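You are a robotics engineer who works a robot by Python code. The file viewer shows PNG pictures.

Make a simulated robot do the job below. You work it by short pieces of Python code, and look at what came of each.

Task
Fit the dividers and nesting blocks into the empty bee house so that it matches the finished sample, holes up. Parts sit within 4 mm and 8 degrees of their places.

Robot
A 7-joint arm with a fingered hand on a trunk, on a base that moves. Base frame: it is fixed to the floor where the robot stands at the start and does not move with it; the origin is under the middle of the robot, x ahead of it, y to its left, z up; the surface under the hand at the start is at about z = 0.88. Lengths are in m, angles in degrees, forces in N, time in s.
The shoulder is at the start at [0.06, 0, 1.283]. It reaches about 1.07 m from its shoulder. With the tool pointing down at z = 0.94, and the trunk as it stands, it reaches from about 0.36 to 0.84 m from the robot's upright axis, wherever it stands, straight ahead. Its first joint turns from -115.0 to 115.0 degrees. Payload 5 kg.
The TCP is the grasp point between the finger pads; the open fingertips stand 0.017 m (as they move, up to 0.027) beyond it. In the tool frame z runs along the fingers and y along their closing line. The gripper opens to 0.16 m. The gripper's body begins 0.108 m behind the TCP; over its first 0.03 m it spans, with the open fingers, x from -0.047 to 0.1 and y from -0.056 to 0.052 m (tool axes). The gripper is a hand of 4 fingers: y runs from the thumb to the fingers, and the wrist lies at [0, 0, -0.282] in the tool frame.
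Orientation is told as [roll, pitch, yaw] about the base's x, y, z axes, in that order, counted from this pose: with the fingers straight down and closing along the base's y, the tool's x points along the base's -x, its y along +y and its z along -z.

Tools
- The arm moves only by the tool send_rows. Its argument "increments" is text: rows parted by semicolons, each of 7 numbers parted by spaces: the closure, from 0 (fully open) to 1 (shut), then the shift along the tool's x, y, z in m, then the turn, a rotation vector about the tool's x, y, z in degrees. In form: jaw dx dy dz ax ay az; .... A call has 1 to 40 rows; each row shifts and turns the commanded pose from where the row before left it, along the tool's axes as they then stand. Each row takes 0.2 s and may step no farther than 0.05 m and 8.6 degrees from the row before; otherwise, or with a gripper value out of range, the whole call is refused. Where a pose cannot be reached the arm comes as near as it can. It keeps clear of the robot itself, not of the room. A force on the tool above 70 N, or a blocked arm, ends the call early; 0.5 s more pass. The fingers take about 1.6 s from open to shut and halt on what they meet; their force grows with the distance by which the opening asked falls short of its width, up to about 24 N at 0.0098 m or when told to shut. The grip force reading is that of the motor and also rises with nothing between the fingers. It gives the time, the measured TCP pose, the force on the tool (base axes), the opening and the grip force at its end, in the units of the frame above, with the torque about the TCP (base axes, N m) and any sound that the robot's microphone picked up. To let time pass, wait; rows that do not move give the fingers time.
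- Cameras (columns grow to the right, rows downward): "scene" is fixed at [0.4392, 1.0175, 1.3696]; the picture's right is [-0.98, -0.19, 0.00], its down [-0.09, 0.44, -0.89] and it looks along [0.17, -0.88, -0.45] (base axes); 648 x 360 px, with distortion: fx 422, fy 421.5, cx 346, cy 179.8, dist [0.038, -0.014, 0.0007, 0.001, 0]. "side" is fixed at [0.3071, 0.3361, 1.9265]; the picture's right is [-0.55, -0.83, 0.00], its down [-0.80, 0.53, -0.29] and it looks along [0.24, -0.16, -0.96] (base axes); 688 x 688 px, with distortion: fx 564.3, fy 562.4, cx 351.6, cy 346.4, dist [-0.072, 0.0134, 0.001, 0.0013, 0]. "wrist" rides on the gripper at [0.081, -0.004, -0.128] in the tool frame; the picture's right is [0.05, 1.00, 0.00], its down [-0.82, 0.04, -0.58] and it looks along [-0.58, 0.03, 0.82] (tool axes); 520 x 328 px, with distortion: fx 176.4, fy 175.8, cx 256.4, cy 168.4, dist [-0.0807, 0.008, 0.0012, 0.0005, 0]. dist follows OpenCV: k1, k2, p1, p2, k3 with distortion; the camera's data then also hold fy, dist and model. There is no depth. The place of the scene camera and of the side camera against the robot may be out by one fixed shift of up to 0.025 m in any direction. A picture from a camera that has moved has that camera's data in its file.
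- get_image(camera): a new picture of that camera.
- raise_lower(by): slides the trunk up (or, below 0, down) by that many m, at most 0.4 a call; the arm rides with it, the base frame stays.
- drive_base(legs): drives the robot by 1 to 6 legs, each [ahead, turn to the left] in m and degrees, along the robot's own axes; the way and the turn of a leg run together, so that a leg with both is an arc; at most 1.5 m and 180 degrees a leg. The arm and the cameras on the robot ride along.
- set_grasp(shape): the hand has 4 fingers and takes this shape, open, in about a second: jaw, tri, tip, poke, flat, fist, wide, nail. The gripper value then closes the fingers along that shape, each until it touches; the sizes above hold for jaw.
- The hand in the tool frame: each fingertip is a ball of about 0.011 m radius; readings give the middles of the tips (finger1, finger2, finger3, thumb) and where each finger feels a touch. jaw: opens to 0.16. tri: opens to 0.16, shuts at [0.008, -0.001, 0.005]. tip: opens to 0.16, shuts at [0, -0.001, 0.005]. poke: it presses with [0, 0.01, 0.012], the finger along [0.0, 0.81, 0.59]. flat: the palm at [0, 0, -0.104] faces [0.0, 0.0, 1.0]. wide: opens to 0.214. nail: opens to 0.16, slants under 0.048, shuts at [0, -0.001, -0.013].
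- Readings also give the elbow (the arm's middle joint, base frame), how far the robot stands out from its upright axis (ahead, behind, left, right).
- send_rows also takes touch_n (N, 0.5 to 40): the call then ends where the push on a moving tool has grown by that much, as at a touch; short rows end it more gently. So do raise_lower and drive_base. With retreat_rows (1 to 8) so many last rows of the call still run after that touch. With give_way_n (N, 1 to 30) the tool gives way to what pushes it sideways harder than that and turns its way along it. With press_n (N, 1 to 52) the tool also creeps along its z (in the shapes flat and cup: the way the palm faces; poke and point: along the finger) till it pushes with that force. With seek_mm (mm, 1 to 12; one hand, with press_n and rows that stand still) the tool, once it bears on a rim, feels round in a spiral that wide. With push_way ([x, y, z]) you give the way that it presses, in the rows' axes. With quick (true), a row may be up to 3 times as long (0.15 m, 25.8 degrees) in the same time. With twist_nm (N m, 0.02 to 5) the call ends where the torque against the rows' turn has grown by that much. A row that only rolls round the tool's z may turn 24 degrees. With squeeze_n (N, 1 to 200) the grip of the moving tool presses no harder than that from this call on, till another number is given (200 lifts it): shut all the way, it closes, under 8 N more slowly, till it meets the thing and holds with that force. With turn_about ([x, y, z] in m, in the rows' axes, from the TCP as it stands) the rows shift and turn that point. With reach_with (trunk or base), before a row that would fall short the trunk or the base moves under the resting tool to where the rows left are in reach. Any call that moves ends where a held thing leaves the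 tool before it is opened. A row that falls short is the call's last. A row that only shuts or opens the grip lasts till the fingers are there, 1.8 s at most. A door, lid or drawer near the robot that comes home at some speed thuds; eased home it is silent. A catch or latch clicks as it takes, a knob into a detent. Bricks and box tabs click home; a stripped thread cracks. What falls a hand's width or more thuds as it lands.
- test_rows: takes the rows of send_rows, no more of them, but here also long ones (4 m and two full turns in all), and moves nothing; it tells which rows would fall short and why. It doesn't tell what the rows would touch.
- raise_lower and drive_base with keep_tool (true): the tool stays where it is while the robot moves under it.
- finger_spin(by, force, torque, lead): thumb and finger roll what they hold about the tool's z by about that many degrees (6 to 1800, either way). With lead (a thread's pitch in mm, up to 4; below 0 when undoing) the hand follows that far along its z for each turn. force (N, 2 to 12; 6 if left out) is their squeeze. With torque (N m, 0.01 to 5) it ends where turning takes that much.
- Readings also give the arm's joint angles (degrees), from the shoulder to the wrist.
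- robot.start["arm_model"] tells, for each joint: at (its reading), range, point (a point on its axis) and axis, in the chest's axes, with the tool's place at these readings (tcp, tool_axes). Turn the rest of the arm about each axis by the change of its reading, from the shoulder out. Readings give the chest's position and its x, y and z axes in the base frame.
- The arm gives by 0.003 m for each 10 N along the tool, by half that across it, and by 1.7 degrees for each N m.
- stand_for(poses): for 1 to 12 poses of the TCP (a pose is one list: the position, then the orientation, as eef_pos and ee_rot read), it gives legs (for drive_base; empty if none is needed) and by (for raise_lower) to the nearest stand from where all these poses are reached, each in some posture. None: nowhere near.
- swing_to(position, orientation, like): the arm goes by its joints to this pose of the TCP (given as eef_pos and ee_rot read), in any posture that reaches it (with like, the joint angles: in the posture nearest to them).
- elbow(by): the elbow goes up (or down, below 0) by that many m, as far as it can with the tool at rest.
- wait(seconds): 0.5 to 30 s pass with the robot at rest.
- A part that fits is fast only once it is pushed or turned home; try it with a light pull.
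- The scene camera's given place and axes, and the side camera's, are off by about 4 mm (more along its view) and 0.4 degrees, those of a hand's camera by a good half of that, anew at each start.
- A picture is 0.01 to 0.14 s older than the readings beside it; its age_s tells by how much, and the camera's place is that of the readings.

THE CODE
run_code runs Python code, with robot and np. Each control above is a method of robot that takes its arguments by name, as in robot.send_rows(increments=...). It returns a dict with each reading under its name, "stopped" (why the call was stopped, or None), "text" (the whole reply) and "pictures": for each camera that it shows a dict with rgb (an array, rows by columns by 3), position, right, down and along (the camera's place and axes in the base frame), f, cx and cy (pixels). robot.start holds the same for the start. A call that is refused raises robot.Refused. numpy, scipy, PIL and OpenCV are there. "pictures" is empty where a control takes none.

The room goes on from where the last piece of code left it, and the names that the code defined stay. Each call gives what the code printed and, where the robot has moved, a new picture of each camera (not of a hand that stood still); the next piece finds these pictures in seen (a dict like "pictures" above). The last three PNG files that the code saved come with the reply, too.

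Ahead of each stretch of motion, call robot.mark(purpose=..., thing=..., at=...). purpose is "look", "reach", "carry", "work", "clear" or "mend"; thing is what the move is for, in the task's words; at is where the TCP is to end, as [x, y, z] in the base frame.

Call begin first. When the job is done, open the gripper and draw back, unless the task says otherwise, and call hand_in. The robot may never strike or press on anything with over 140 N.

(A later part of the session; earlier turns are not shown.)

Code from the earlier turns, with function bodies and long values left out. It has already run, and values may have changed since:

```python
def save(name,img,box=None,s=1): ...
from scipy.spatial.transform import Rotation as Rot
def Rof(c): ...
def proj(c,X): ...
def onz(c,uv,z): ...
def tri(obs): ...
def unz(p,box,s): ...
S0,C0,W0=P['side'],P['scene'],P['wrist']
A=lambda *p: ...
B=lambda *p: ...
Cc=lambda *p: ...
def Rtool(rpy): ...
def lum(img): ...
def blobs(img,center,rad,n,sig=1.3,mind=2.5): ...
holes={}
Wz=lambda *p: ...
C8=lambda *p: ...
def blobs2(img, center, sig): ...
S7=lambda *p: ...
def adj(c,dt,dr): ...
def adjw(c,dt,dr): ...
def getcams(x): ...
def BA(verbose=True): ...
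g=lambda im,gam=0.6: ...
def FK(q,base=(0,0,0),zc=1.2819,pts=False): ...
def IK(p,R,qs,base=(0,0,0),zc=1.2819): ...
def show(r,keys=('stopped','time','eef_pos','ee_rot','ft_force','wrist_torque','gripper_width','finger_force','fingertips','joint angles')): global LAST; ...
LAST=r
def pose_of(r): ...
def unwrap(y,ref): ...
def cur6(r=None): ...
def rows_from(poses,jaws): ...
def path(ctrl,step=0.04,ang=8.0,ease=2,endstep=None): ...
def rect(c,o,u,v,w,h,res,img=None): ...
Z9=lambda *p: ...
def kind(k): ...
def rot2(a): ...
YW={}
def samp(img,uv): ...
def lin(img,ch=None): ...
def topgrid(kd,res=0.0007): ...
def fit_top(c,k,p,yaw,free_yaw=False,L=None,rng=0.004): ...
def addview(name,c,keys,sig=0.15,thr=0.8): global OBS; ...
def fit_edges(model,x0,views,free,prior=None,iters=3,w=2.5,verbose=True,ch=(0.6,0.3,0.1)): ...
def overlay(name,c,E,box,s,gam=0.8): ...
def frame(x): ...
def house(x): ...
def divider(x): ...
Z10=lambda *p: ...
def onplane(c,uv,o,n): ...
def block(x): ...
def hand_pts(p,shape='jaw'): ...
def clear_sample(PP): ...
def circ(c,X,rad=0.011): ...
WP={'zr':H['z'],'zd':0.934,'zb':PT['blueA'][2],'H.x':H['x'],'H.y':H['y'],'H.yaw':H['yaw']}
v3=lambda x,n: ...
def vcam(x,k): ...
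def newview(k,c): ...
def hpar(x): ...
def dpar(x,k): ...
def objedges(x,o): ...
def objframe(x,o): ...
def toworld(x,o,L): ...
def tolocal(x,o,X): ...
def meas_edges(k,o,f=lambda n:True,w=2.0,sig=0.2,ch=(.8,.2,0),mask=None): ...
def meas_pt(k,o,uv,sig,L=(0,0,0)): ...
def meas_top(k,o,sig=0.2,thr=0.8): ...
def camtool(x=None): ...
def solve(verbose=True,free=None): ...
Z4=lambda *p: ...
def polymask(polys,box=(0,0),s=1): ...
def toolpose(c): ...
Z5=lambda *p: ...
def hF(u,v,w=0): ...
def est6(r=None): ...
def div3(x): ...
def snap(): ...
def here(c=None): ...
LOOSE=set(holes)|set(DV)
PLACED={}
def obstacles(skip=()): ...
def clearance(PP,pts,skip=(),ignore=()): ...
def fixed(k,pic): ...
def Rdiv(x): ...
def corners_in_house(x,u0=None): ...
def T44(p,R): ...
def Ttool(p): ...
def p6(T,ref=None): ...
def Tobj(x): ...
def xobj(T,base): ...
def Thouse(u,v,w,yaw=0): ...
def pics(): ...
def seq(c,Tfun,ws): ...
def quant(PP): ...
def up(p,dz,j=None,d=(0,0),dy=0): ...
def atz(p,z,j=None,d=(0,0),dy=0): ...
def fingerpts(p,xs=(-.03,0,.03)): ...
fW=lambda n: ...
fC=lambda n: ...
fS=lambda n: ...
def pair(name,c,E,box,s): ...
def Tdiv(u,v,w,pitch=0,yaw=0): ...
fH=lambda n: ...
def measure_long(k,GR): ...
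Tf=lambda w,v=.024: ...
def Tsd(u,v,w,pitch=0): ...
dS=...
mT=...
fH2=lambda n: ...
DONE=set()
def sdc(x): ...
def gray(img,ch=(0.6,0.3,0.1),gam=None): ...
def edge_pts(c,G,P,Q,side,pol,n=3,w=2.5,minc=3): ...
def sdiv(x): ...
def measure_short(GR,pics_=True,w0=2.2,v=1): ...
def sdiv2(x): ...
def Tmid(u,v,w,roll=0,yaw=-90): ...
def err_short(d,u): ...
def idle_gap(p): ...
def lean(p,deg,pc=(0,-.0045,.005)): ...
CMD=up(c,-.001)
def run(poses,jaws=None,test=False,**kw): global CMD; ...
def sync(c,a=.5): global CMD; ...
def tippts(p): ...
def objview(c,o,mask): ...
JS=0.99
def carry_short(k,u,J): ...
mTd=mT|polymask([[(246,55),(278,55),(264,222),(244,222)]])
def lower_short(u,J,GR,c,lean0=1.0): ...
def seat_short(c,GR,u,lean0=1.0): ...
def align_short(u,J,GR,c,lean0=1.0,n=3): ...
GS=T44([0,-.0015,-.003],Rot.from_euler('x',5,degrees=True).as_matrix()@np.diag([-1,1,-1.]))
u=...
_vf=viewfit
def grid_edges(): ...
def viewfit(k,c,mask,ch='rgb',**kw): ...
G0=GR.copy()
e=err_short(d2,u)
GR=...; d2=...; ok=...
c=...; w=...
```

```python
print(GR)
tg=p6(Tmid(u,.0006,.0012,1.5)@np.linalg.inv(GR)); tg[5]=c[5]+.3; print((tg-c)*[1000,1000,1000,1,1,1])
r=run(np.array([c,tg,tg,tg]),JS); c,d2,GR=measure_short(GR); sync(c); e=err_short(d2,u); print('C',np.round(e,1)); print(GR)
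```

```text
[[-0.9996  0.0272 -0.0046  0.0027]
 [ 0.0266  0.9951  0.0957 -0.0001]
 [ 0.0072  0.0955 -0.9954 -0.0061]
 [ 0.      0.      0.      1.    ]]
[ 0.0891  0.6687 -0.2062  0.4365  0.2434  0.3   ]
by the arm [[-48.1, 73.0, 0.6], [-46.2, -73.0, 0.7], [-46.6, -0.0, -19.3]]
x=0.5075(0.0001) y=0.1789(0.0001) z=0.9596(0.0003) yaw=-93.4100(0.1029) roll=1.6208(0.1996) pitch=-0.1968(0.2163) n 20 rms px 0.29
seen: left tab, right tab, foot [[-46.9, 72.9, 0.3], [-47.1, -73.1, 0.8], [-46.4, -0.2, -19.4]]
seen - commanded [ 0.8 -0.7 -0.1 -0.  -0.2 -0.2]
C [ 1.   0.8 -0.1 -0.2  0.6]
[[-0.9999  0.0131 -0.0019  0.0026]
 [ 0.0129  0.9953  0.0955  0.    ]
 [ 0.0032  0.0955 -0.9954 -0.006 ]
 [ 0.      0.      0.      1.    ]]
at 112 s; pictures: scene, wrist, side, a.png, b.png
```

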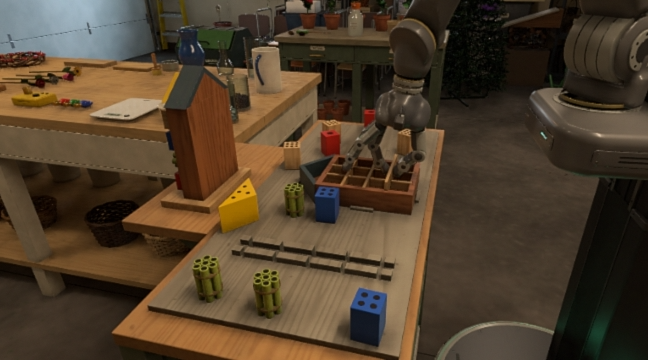

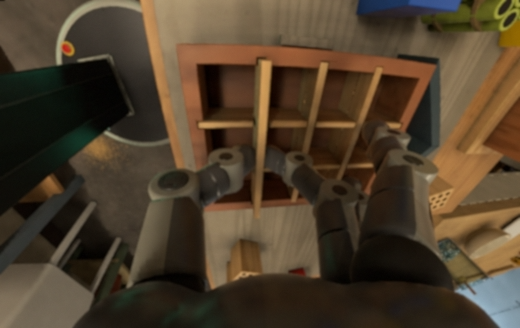

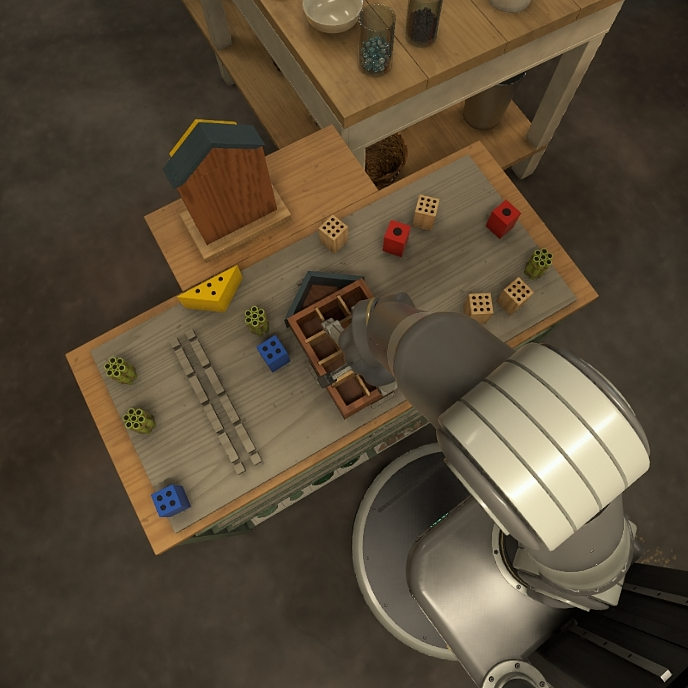

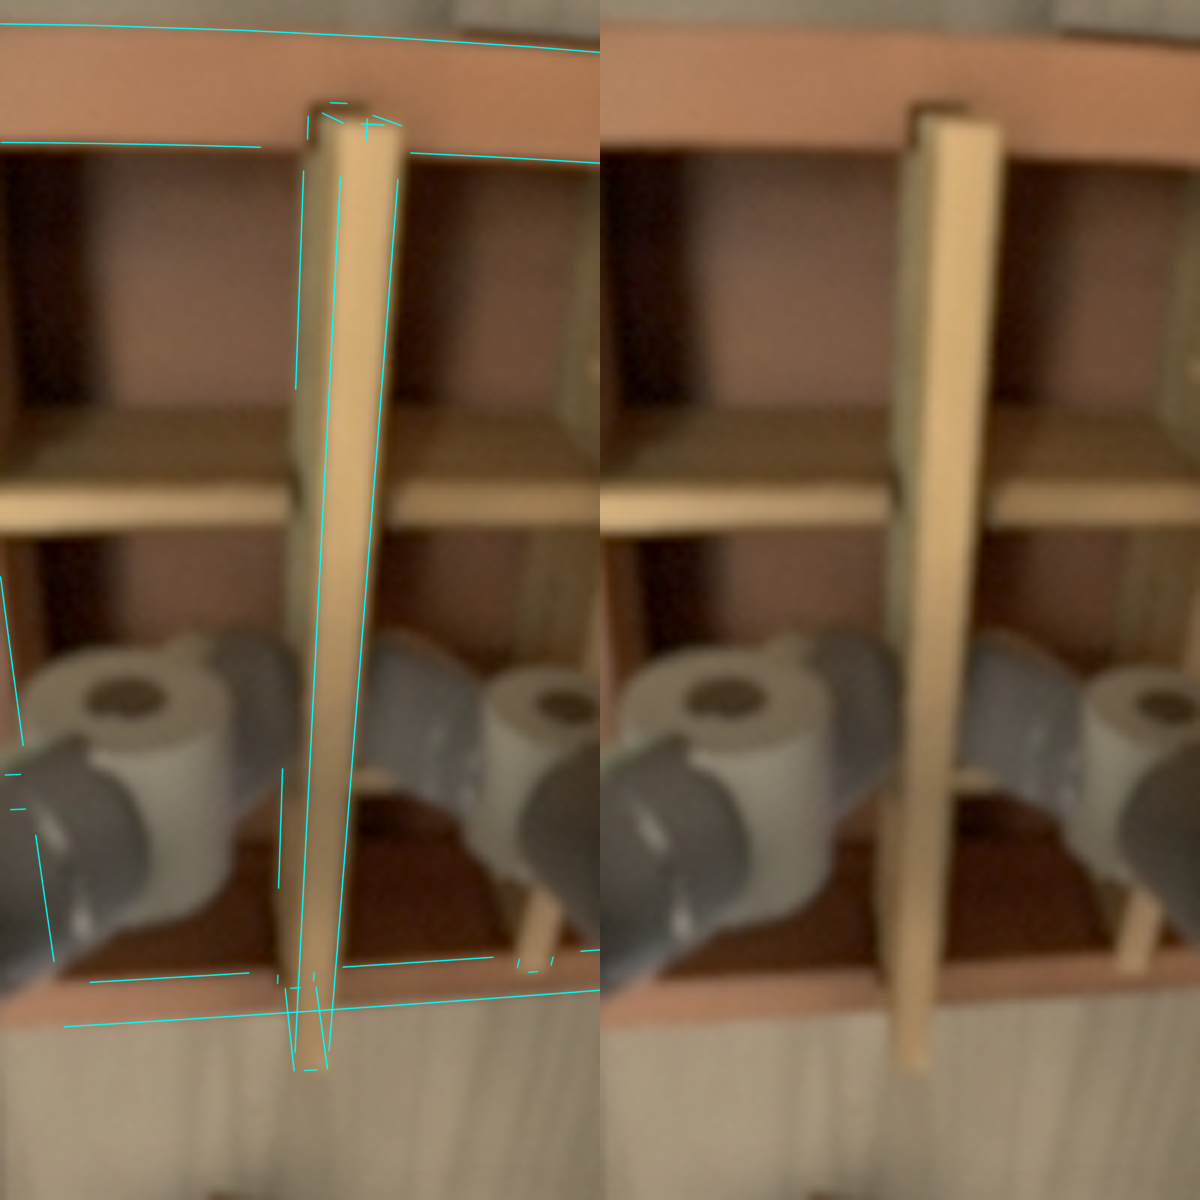

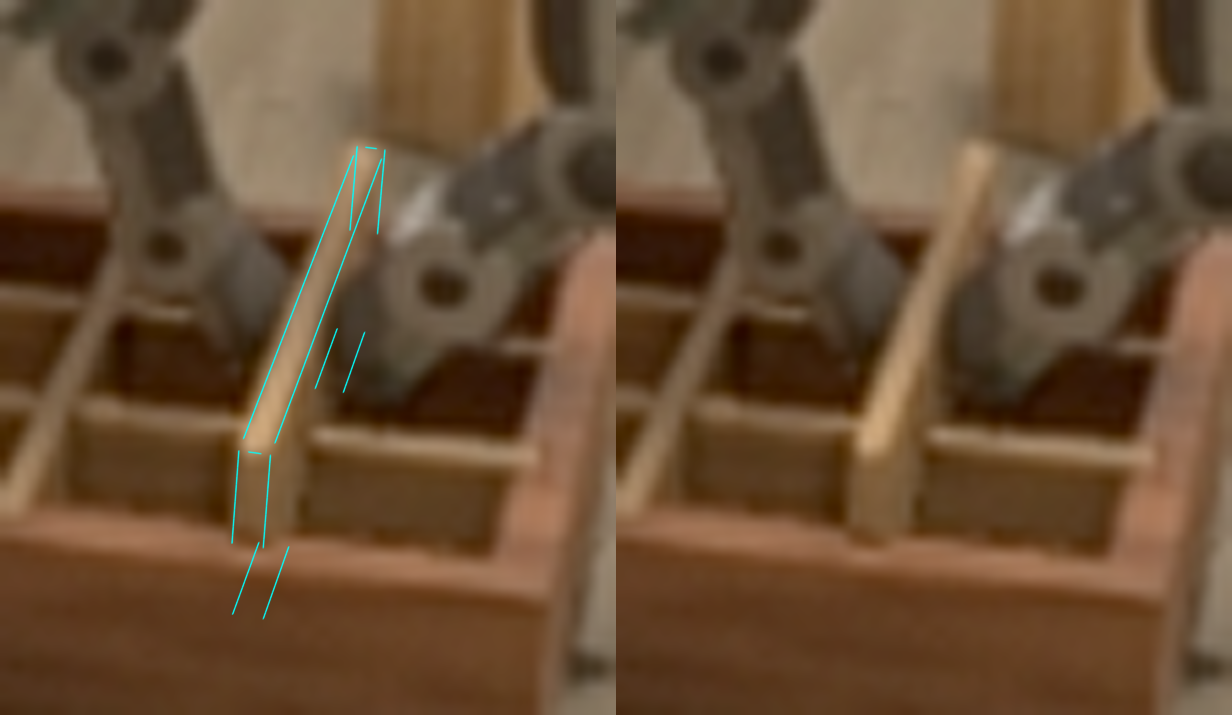

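```python
Gn=GR.copy(); Gn[:3,:3]=GR[:3,:3]@Rot.from_euler('z',-.75,degrees=True).as_matrix(); print(Gn)
PP=np.array([c]+[p6(Tmid(u+du,v_,w,1.5)@np.linalg.inv(Gn)) for du,v_,w in((.0004,.0007,.0008),(0,.0007,.0006),(-.0001,.0006,0),(-.0001,.0005,-.0008),(0,.0004,-.0016),(0,.0004,-.0024),(0,.0004,-.0032))])
print((PP[-1]-c)*[1000,1000,1000,1,1,1])
r=run(PP,JS,touch_n=3); show(r); c,d2,GR=measure_short(Gn); e=err_short(d2,u); print('C',np.round(e,1)); print(GR)
```

```text
[[-1.      0.     -0.0019  0.0026]
 [-0.0002  0.9954  0.0955  0.    ]
 [ 0.0019  0.0955 -0.9954 -0.006 ]
 [ 0.      0.      0.      1.    ]]
[-0.8017  0.5151 -3.7793 -0.1232  0.1756  0.8096]
stopped=None | time=113.5 | eef_pos=[0.5065, 0.1763, 0.9511] | ee_rot=[7.1, 0.2, -92.8] | ft_force=[1.8, -0.4, 1.5] | wrist_torque=[0.05, -0.01, -0.03] | gripper_width=0.004 | finger_force=10.9 | fingertips=[[0.03, 0.0947, 0.0037], [0.0002, 0.0108, 0.0055], [-0.0296, 0.0952, 0.0056], [0.0001, -0.0134, 0.0026]] | joint angles=[-29.7, 20.7, -29.3, 139.4, 26.7, 20.4, -27.0]
by the arm [[-49.0, 74.1, -2.8], [-48.5, -71.9, -3.5], [-48.2, 1.2, -23.1]]
x=0.5061(0.0001) y=0.1799(0.0001) z=0.9563(0.0003) yaw=-93.4770(0.0934) roll=2.3863(0.2331) pitch=0.8867(0.2292) n 20 rms px 0.23
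seen: left tab, right tab, foot [[-48.1, 74.2, -1.6], [-48.4, -71.8, -3.9], [-47.4, 1.5, -22.7]]
C [-0.2 -0.5  1.2  1.5 -2.8]
[[-0.9999 -0.0061 -0.0127  0.0025]
 [-0.0071  0.9966  0.082   0.0002]
 [ 0.0121  0.082  -0.9966 -0.0063]
 [ 0.      0.      0.      1.    ]]
at 114 s; pictures: scene, wrist, side, a.png, b.png
```

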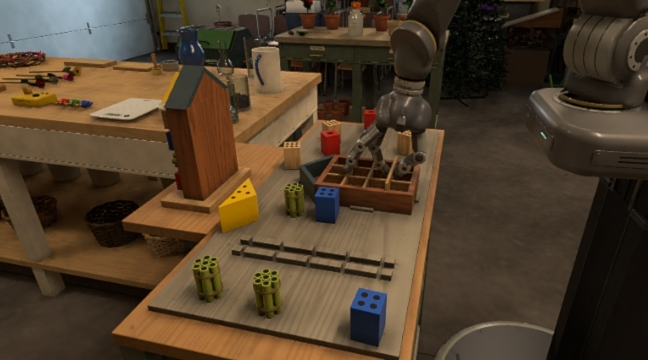

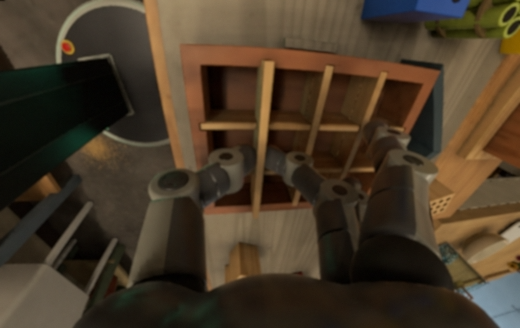

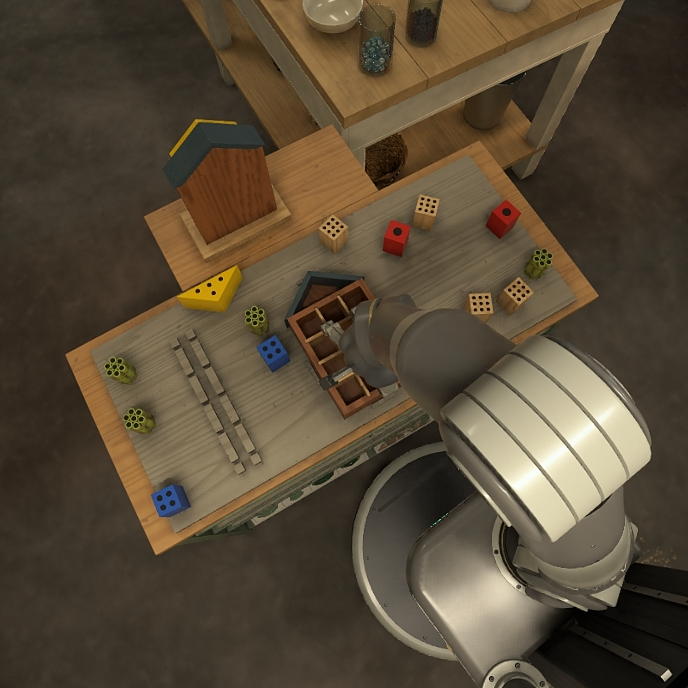

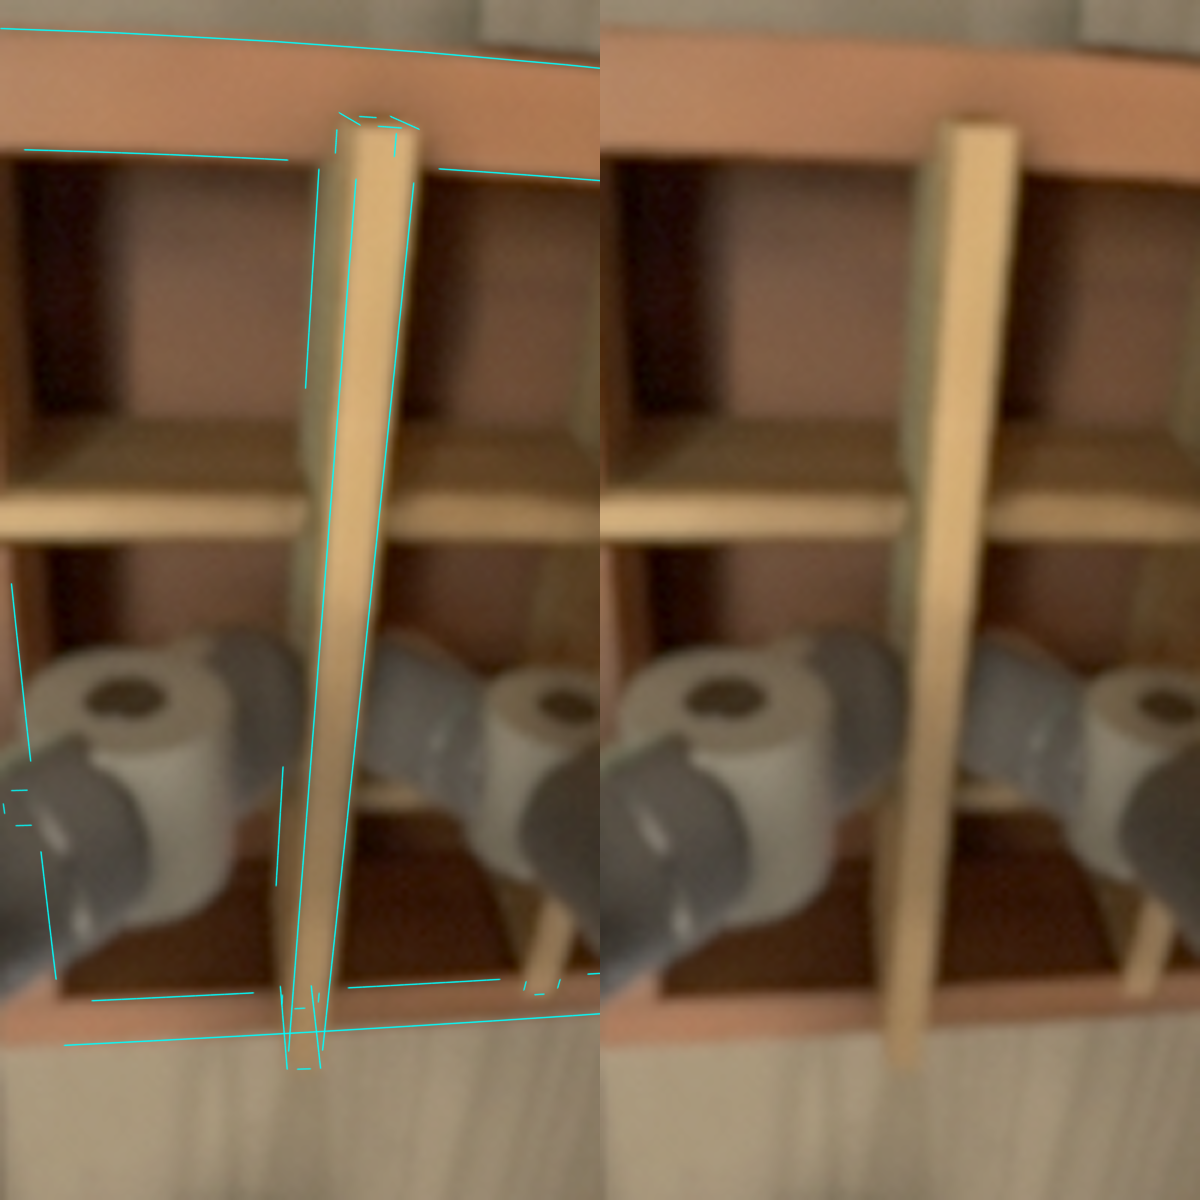

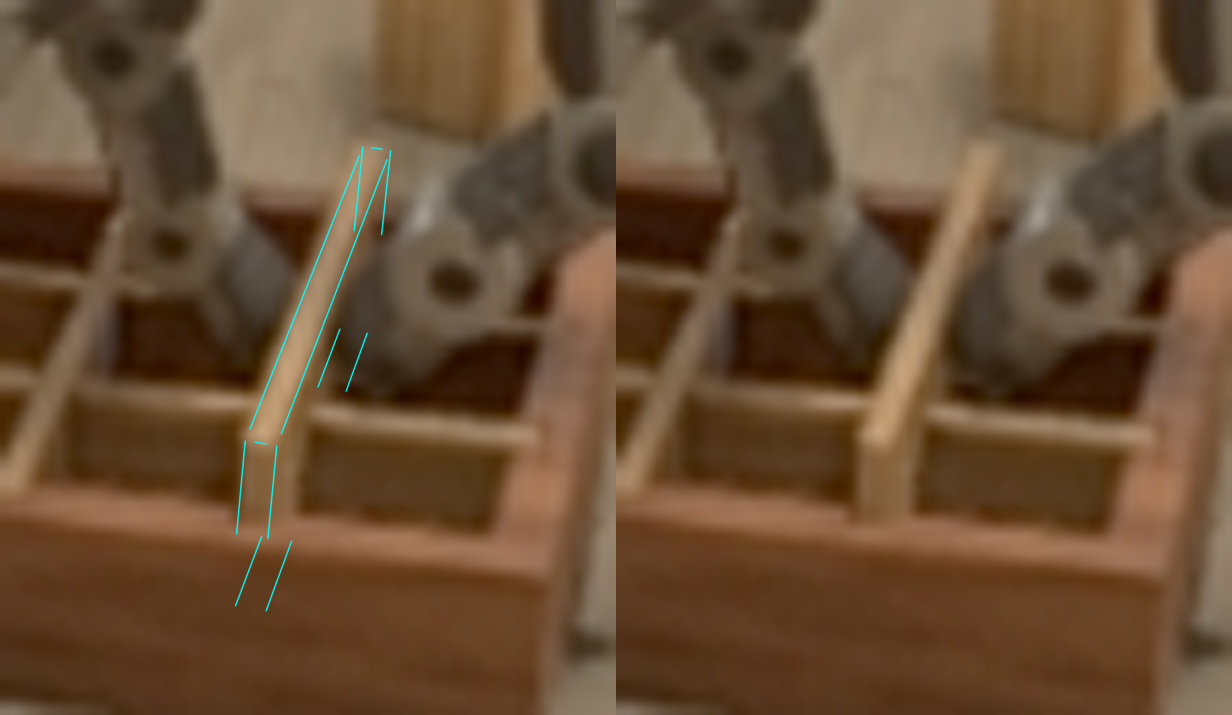

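```python
ft=np.array(LAST['fingertips']); pc=(ft[1]+ft[3])/2; PP=[c]
for w in np.r_[-.0045,-.0065,-.009,-.0115,-.014,-.016,-.018]:
    f=np.clip((-w-.003)/.011,0,1); p=lean(p6(Tmid(u,.0004,w,1.5*(1-.5*f))@np.linalg.inv(Gn)),5.5*f,pc)
    if idle_gap(p)<1.8: break
    PP.append(p); wl=w
print(wl,PP[-1])
r=run(np.array(PP),JS,touch_n=5); show(r); c=here(); print(sdc(xobj(Ttool(c)@Gn,dS)))
save('c.png',g(snap()['rgb'],.7),(140,20,440,250),4)
save('b.png',g(robot.get_image(camera='scene')['pictures']['scene']['rgb'],.7),(310,130,440,220),9)
```

```text
-0.014 [  0.507    0.1767   0.9391  11.7302  -0.1096 -93.3525]
stopped=None | time=115.0 | eef_pos=[0.5083, 0.1749, 0.9394] | ee_rot=[11.6, -0.4, -93.4] | ft_force=[-1.0, -0.4, 0.7] | wrist_torque=[-0.02, 0.02, 0.04] | gripper_width=0.0042 | finger_force=11.0 | fingertips=[[0.03, 0.0947, 0.0037], [0.0002, 0.0108, 0.0055], [-0.0296, 0.0952, 0.0056], [0.0001, -0.0134, 0.0026]] | joint angles=[-23.9, 20.5, -21.8, 142.7, 35.3, 9.7, -29.3]
[[-47.2, 73.3, -15.0], [-47.3, -72.7, -14.5], [-45.1, 0.2, -34.6]]
at 115 s; pictures: scene, wrist, side, c.png, b.png
```

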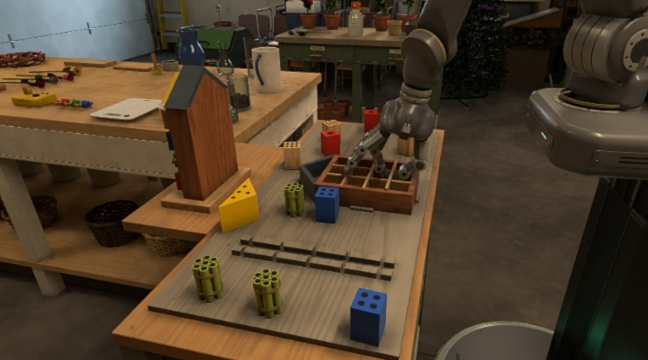

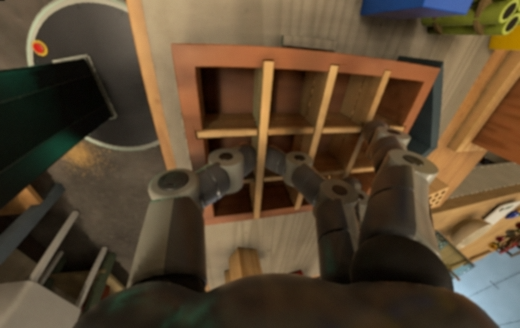

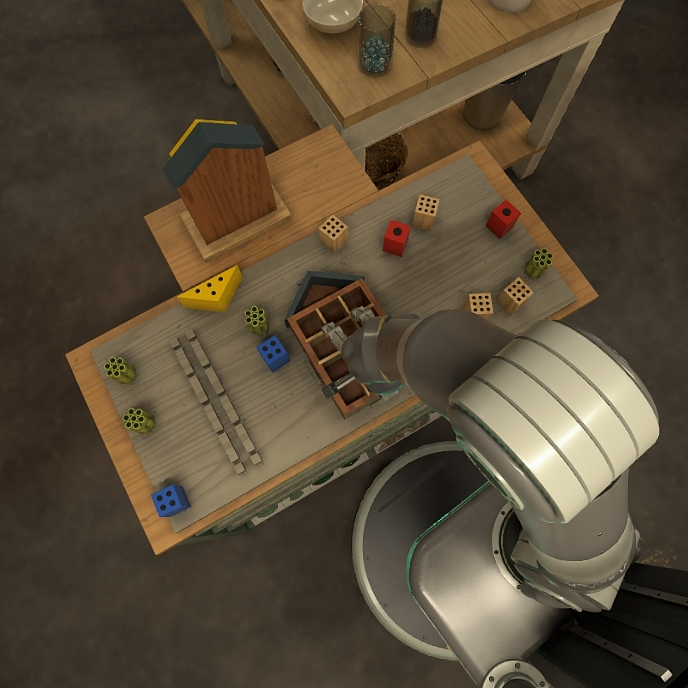

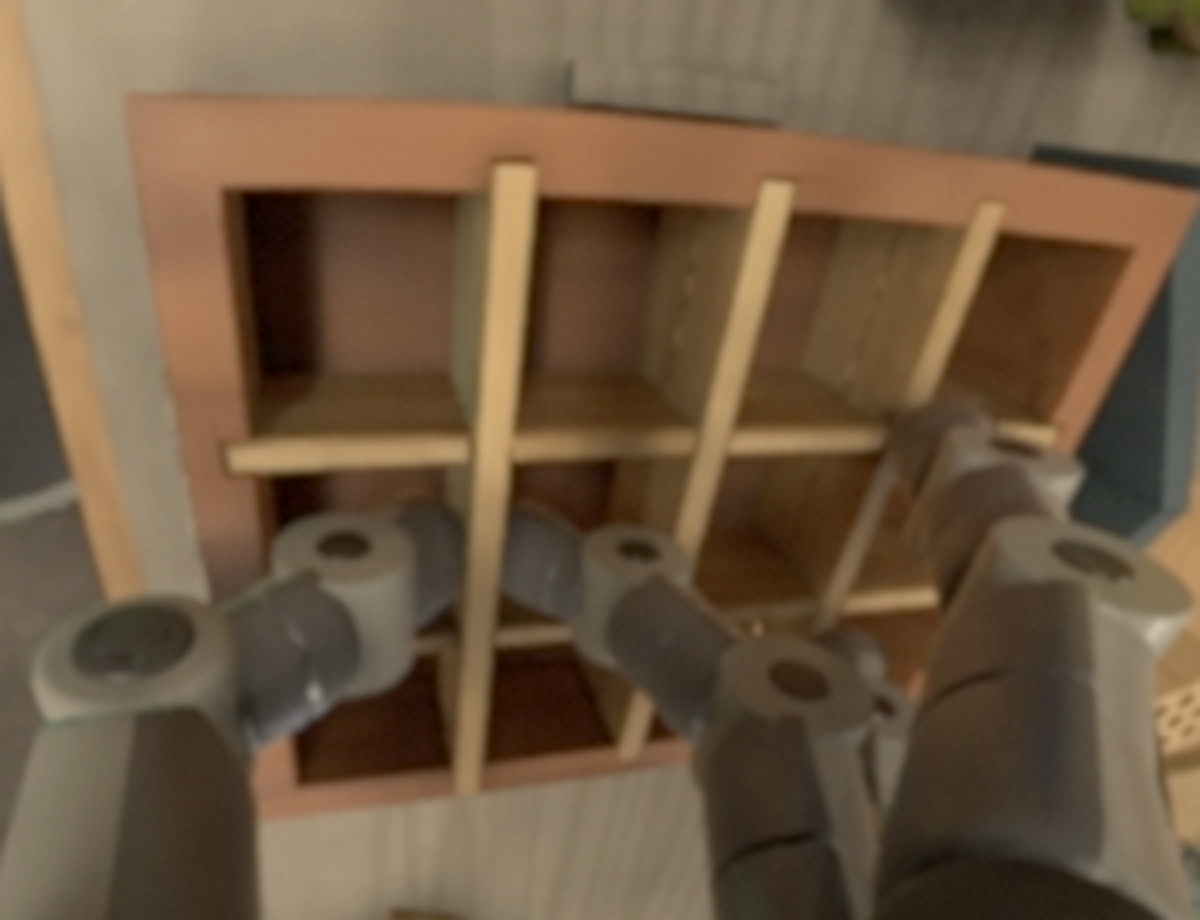

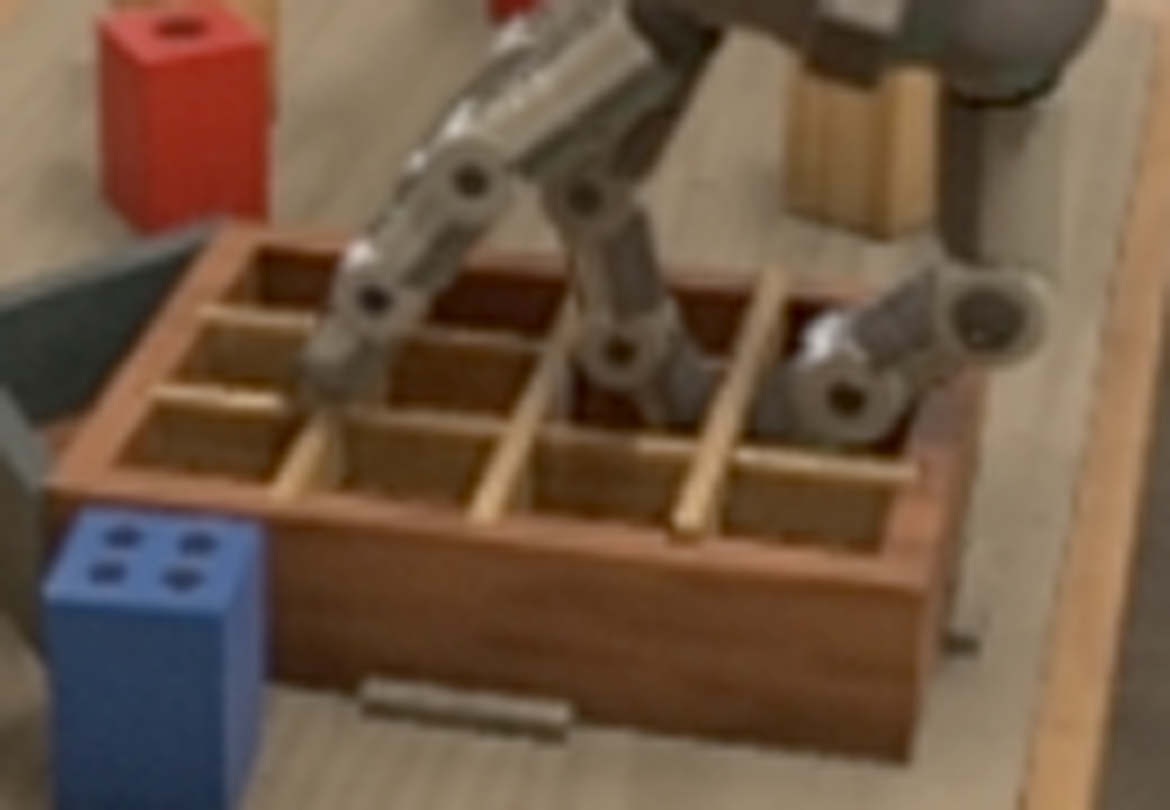

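```python
c=CMD.copy()
robot.mark(purpose='clear',thing='last short divider',at=list(up(c,.03)[:3]))
r=run(np.array([up(c,0,JS),up(c,0,.92),up(c,0,.92)])); show(r,('stopped','gripper_width','ft_force','fingertips')); DONE.add(0)
Q=pics(); w=viewfit('W',Q['wrist'],mT); cv=toolpose(w); print(cv,CMD)
overlay('a.png',w,grid_edges(),(150,30,450,240),4.5,.7)
overlay('b.png',fixed('C',Q['scene']),grid_edges(),(310,140,430,215),10,.7)
# yellow block and gable
def trimodel(x):
    F,R=frame(x); b,h=x['b'],x['h']; P=[F(0,b),F(0,-b),F(h,0)]; cen=np.mean(P,0); E={}
    for nm,(i,j) in {'base':(0,1),'sR':(1,2),'sL':(2,0)}.items():
        A_,B_=P[i]+(P[j]-P[i])*.12,P[i]+(P[j]-P[i])*.88; t=(B_-A_)/np.linalg.norm(B_-A_); n=cen-A_; n-=t*(n@t); E[nm]=(A_,B_,n/np.linalg.norm(n),0,3)
    return E
p=objframe(WP,'yel')[0]; o=p[:2]+rot2(YW['yel'])@[-.0165,0]
YB=fit_edges(trimodel,dict(x=o[0],y=o[1],z=WP['zb'],yaw=YW['yel'],b=.063,h=.047),[(vcam(WP,'S'),lambda n:True)],['x','y','yaw','b','h'],ch='rgb',verbose=2)
print('holes centre in the triangle',(p[:2]-[YB['x'],YB['y']])@rot2(YB['yaw']))
o=hF(.105,0); GB=fit_edges(trimodel,dict(x=o[0],y=o[1],z=WP['zr'],yaw=WP['H.yaw'],b=.069,h=.052),[(vcam(WP,'S'),lambda n:True)],['x','y','yaw','b','h'],ch='rgb',verbose=2); print(tolocal(WP,'H',np.array([GB['x'],GB['y'],GB['z']])))
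overlay('c.png',vcam(WP,'S'),list(trimodel(YB).values())+list(trimodel(GB).values()),(170,255,375,335),7)
```

```text
stopped=None | gripper_width=0.0126 | ft_force=[0.1, 0.1, 0.0] | fingertips=[[0.0309, 0.1197, -0.0113], [-0.0003, 0.0161, 0.0065], [-0.0296, 0.1179, -0.0092], [-0.0002, -0.0191, 0.0039]]
W dt [0.7 0.6 0.1] dr [-0.14  0.08 -0.25] n 45 rms 0.23
[  0.5071   0.1767   0.9384  11.6913  -0.4389 -93.6558] [  0.5074   0.1763   0.9391  11.6205  -0.2886 -93.4269]
x=0.8084(0.0002) y=0.3372(0.0003) yaw=176.8097(0.3848) b=0.0651(0.0008) h=0.0484(0.0006) n 9 rms px 0.03
  view 0 {'base': [-0.04, -0.0, 0.04], 'sR': [0.01, 0.03, -0.05], 'sL': [0.03, -0.0, -0.03]}
holes centre in the triangle [ 0.0149 -0.0001]
x=0.6601(0.0002) y=0.1700(0.0003) yaw=-3.3242(0.3534) b=0.0690(0.0008) h=0.0520(0.0006) n 9 rms px 0.03
  view 0 {'base': [-0.05, 0.05, 0.0], 'sR': [0.03, -0.02, -0.01], 'sL': [0.03, -0.02, -0.01]}
[0.1053 0.0001 0.    ]
at 117 s; pictures: scene, wrist, side, a.png, b.png, c.png
```

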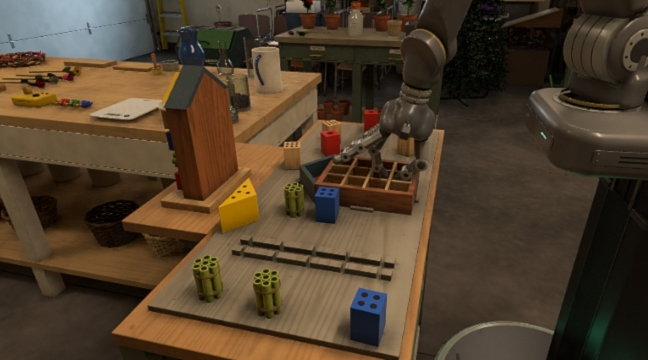

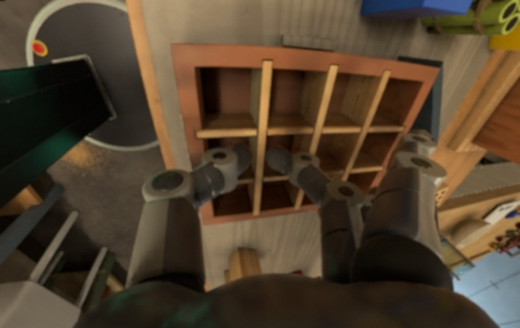

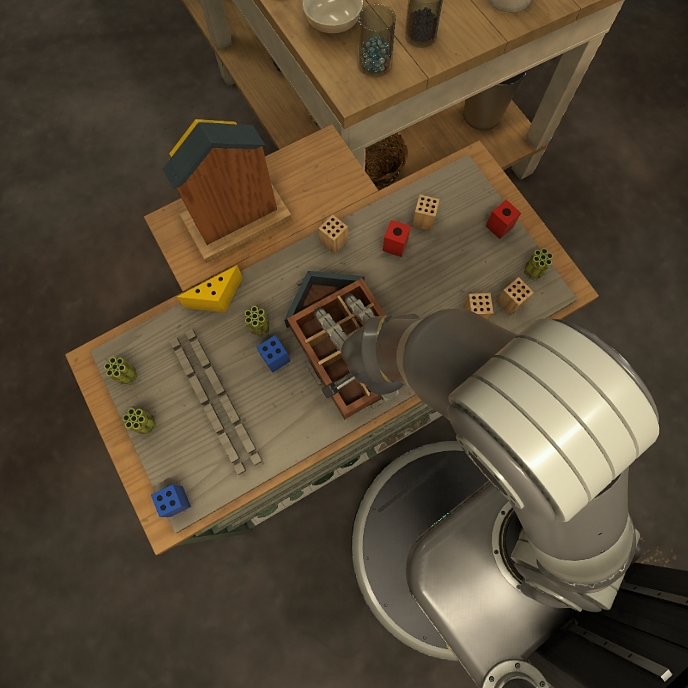

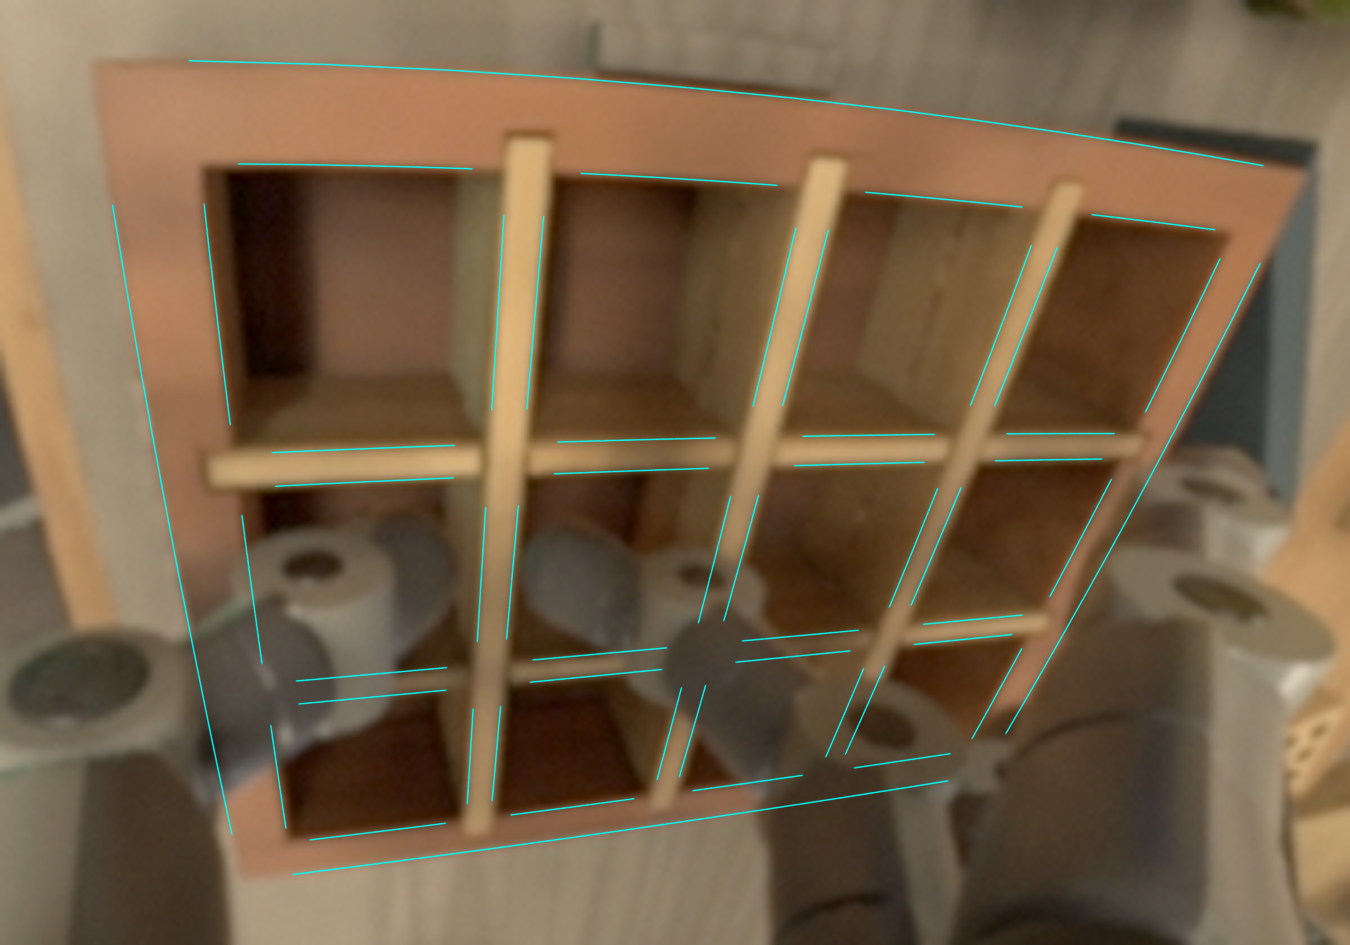

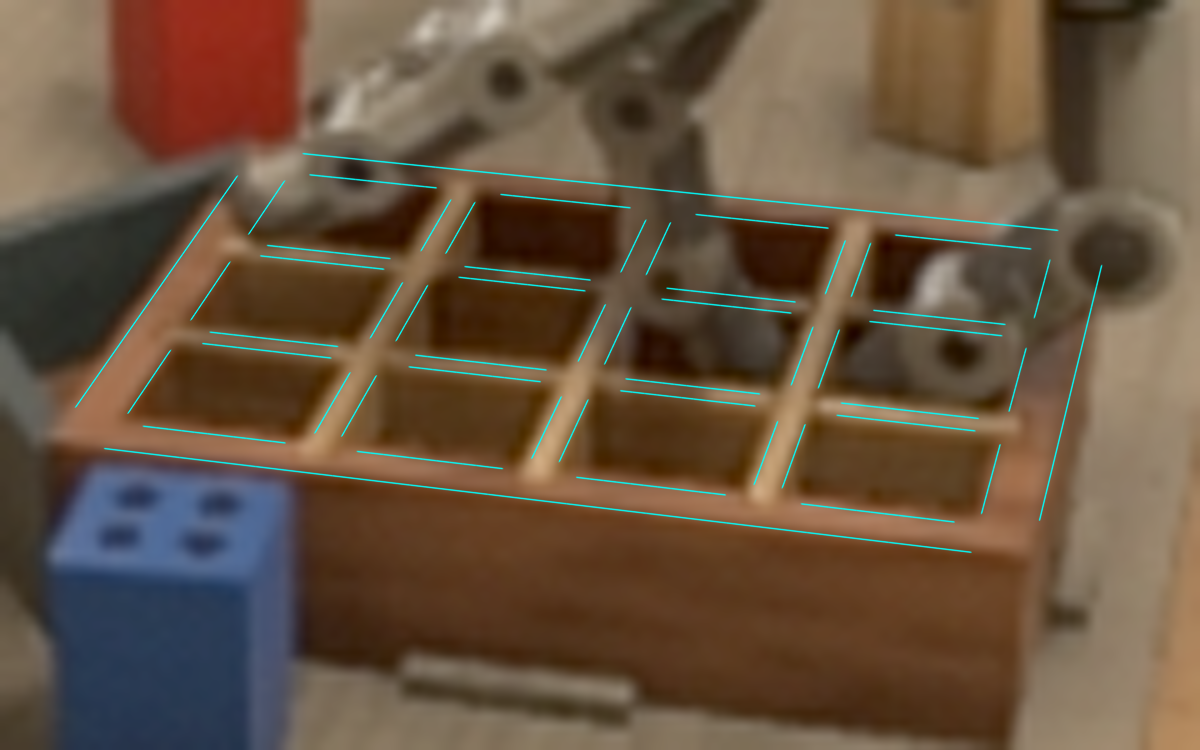

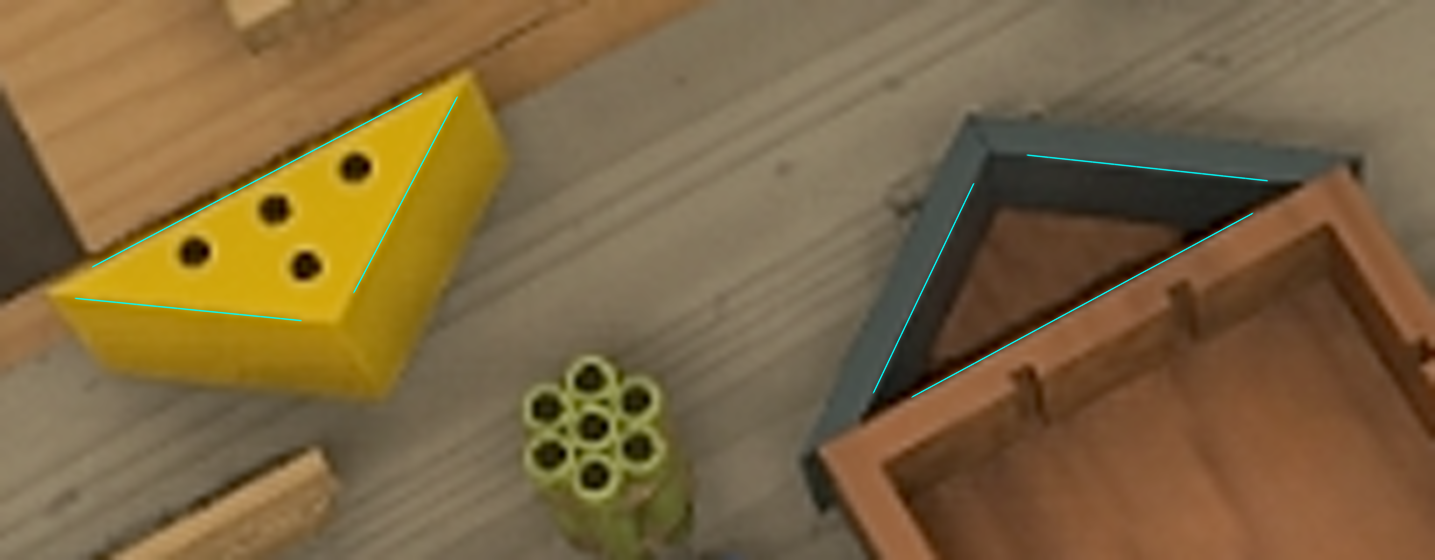

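```python
def finger_model(yf,yt,idle):
    """spheres (x,y,z,r) in the tool frame; yf, yt: tip centres of finger and thumb; idle 0 (held) .. 1 (out)"""
    S=[]
    def chain(x,pts,rs):
        for (a,b),(ra,rb) in zip(zip(pts[:-1],pts[1:]),zip(rs[:-1],rs[1:])):
            for t in np.linspace(0,1,5): S.append([x,*(np.array(a)*(1-t)+np.array(b)*t),ra*(1-t)+rb*t])
    k=np.clip((yf-.013)/.078,0,1); chain(0,[(yf,.007),(yf+.019-.024*k,-.011-.008*k),(.054+.016*k,-.052-.006*k)],[.011,.0125,.0135])
    k=np.clip((yt-.013)/.078,0,1); chain(0,[(-yt,.004),(-yt-.015+.02*k,-.016-.004*k),(-.058-.018*k,-.053-.006*k)],[.0115,.0135,.016])
    for x in(-.03,.03):
        a=np.array([(.093,.005),(.086,-.018),(.07,-.058)]); b=np.array([(.1245,-.0145),(.106,-.032),(.077,-.062)])
        chain(x,list(a+(b-a)*idle),[.011,.0125,.0135])
    return np.array(S)
def gap(p,S,skip=(),O=None):
    X=S[:,:3]@Rtool(p[3:6]).T+p[:3]; best=(9,None)
    for k,o,yw,h in (O or obstacles2(skip)):
        L=(X[:,:2]-o[:2])@rot2(yw)
        if isinstance(h,np.ndarray):   # convex outline
            n=np.roll(h,-1,0)-h; n=np.c_[n[:,1],-n[:,0]]; n/=np.linalg.norm(n,axis=1)[:,None]
            dxy=np.maximum(((L[:,None]-h[None])*n[None]).sum(2).max(1),0)
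        else: dxy=np.linalg.norm(np.maximum(np.abs(L)-h,0),axis=1)
        m=(np.hypot(dxy,np.maximum(X[:,2]-o[2],0))-S[:,3]).min()
        if m<best[0]: best=(m,k)
    return best
TRI=np.array([[0,-.065],[.0484,0],[0,.065]]); HOUSE=np.array([[-.105,-.081],[.105,-.087],[.17,0],[.105,.087],[-.105,.081]])
def obstacles2(skip=(),loose=None,placed=None):
    O=[]
    for k in (LOOSE if loose is None else loose):
        if k in skip: continue
        if k=='yel': O.append((k,np.array([YB['x'],YB['y'],WP['zb']]),YB['yaw'],TRI))
        else: O.append((k,objframe(WP,k)[0],YW[k],(.02,.02)))
    for k,p in (PLACED if placed is None else placed).items():
        if k not in skip: O.append((k,p,WP['H.yaw'],TRI if k=='yel' else (.021,.021)))
    return O+[('house',hF(0,0),WP['H.yaw'],HOUSE),('sample',np.array([0.935,0.212,1.18]),-3.4,(.042,.092)),('plinth',np.array([.935,.21,.908]),-3.4,(.062,.1))]
for k,ch in(('red1','rgb'),('red2','rgb')):
    p=objframe(WP,k)[0]; best=None
    for y0 in range(-45,45,10):
        x=fit_edges(block,dict(x=p[0],y=p[1],z=p[2],yaw=y0,h=.02),[(vcam(WP,'S'),lambda n:True)],['yaw'],ch=(1,-.5,0),verbose=0,w=2)
        G=gray(S0['rgb'],(1,-.5,0)); sc_=sum(o[3]*np.exp(-np.sum((o[1]-proj(vcam(WP,'S'),e[0]+(e[1]-e[0])*o[0])[0])**2)) for e in block(x).values() for o in edge_pts(vcam(WP,'S'),G,*e[:4],2,1.5))
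        if best is None or sc_>best[0]: best=(sc_,x['yaw'])
    YW[k]=best[1]; print(k,best)
overlay('a.png',vcam(WP,'S'),[e for k in holes if kind(k) in('red','tan','blue') for e in block(dict(x=WP[k+'.x'],y=WP[k+'.y'],z=WP['zb'],yaw=YW[k],h=.02)).values()],(310,180,560,330),5)
HB=.062; ZTOP=HB-.040
ROW={1:.072,2:.024,3:-.024,4:-.072}; COL={'L':.048,'M':0,'R':-.048}
PLAN=[('gr3',4,'L',0),('blueB',3,'L',0),('gr1',1,'L',0),('tan1',2,'L',0),('blueA',2,'R',-180),('gr2',2,'M',-90),('tan2',1,'R',-180),('gr4',3,'R',-180),('red2',4,'R',-180),('tan4',4,'M',-270),('yel',0,'M',-90),('red1',1,'M',-90),('tan3',3,'M',-90)]
GB0=T44([0,-.0012,-.001],Rot.from_euler('x',2.5,degrees=True).as_matrix()@np.diag([-1,1,-1.]))
def Tblk(p,yaw): return T44(p,Rot.from_euler('z',yaw,degrees=True).as_matrix())
def pick_yaws(k,py):
    if kind(k)=='gr': base=YW[k]-90 if py%180==0 else YW[k]; per=60
    else: base=YW[k]; per=90
    return [y for y in base+per*np.arange(-8,5) if -275<y<60]
loose=set(LOOSE); placed={}; prev=-93
for k,row,col,py in PLAN:
    if k=='yel': loose.discard(k); placed[k]=hF(.1064,0,ZTOP); prev=py; continue
    O=obstacles2([k],loose,placed); out=[]
    for y in pick_yaws(k,py):
        p=p6(Tblk(objframe(WP,k)[0],y)@np.linalg.inv(GB0),y); p[2]-=.002
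        gp=min([gap(p,finger_model(.038,.04,1),O=O),gap(p,finger_model(.03,.032,.4),O=O),gap(up(p,.01),finger_model(.03,.032,0),O=O)])
        out.append((round(abs(y-prev)+abs(y-py+3.4)),round(y),round(gp[0]*1000),gp[1]))
    loose.discard(k); p=p6(Thouse(ROW[row],COL[col],ZTOP,py)@np.linalg.inv(GB0),py); O=obstacles2([k],loose,placed)
    gp=min(gap(p,finger_model(.03,.032,0),O=O),gap(p,finger_model(.035,.037,.5),O=O))
    print(k,row,col,'picks',sorted(out)[:4],'| seated gap',round(gp[0]*1000,1),gp[1]); placed[k]=hF(ROW[row],COL[col],ZTOP); prev=py-3.4
```

```text
red1 (np.float64(193.8629443225235), np.float64(36.39288823427706))
red2 (np.float64(133.8801001686813), np.float64(8.081127563055734))
gr3 4 L picks [(90, -58, -7, 'yel'), (100, 2, 18, 'house'), (140, -118, -7, 'yel'), (260, -178, 8, 'house')] | seated gap 3.9 house
blueB 3 L picks [(8, 1, 0, 'house'), (172, -89, 9, 'yel'), (352, -179, -1, 'house'), (532, -269, 12, 'house')] | seated gap 3.9 house
gr1 1 L picks [(46, 19, 41, 'gr2'), (74, -41, 50, 'gr2'), (194, -101, 25, 'gr2'), (314, -161, 17, 'yel')] | seated gap 3.9 house
tan1 2 L picks [(37, 15, 8, 'house'), (143, -75, -5, 'sample'), (323, -165, 34, 'red1'), (503, -255, 9, 'house')] | seated gap 3.9 house
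blueA 2 R picks [(180, -97, 11, 'gr2'), (180, -7, 115, 'gr2'), (188, -187, 116, 'gr2')] | seated gap 3.9 house
gr2 2 M picks [(90, -129, 98, 'yel'), (101, -189, 133, 'yel'), (139, -69, 136, 'yel'), (221, -249, 192, 'yel')] | seated gap 3.9 house
tan2 1 R picks [(90, -138, 11, 'red1'), (179, -228, 7, 'red2'), (181, -48, 27, 'red1'), (361, 42, -5, 'red1')] | seated gap 3.9 house
gr4 3 R picks [(32, -199, 19, 'tan4'), (88, -139, 16, 'tan4'), (152, -259, 33, 'red2'), (208, -79, -7, 'red2')] | seated gap 3.9 house
red2 4 R picks [(23, -172, 103, 'tan4'), (157, -262, 44, 'tan4'), (203, -82, 90, 'tan4'), (383, 8, 58, 'tan3')] | seated gap 3.9 house
tan4 4 M picks [(90, -263, 32, 'tan3'), (110, -173, 6, 'tan3'), (290, -83, 33, 'tan3'), (470, 7, -5, 'tan3')] | seated gap 3.9 house
red1 1 M picks [(76, -54, 80, 'house'), (104, -144, 43, 'yel'), (256, 36, -1, 'tan2'), (284, -234, 44, 'yel')] | seated gap -12.0 gr2
tan3 3 M picks [(54, -121, 53, 'yel'), (126, -31, 35, 'house'), (234, -211, 102, 'house'), (306, 59, 73, 'house')] | seated gap -12.0 tan4
at 117 s; pictures: a.png
```

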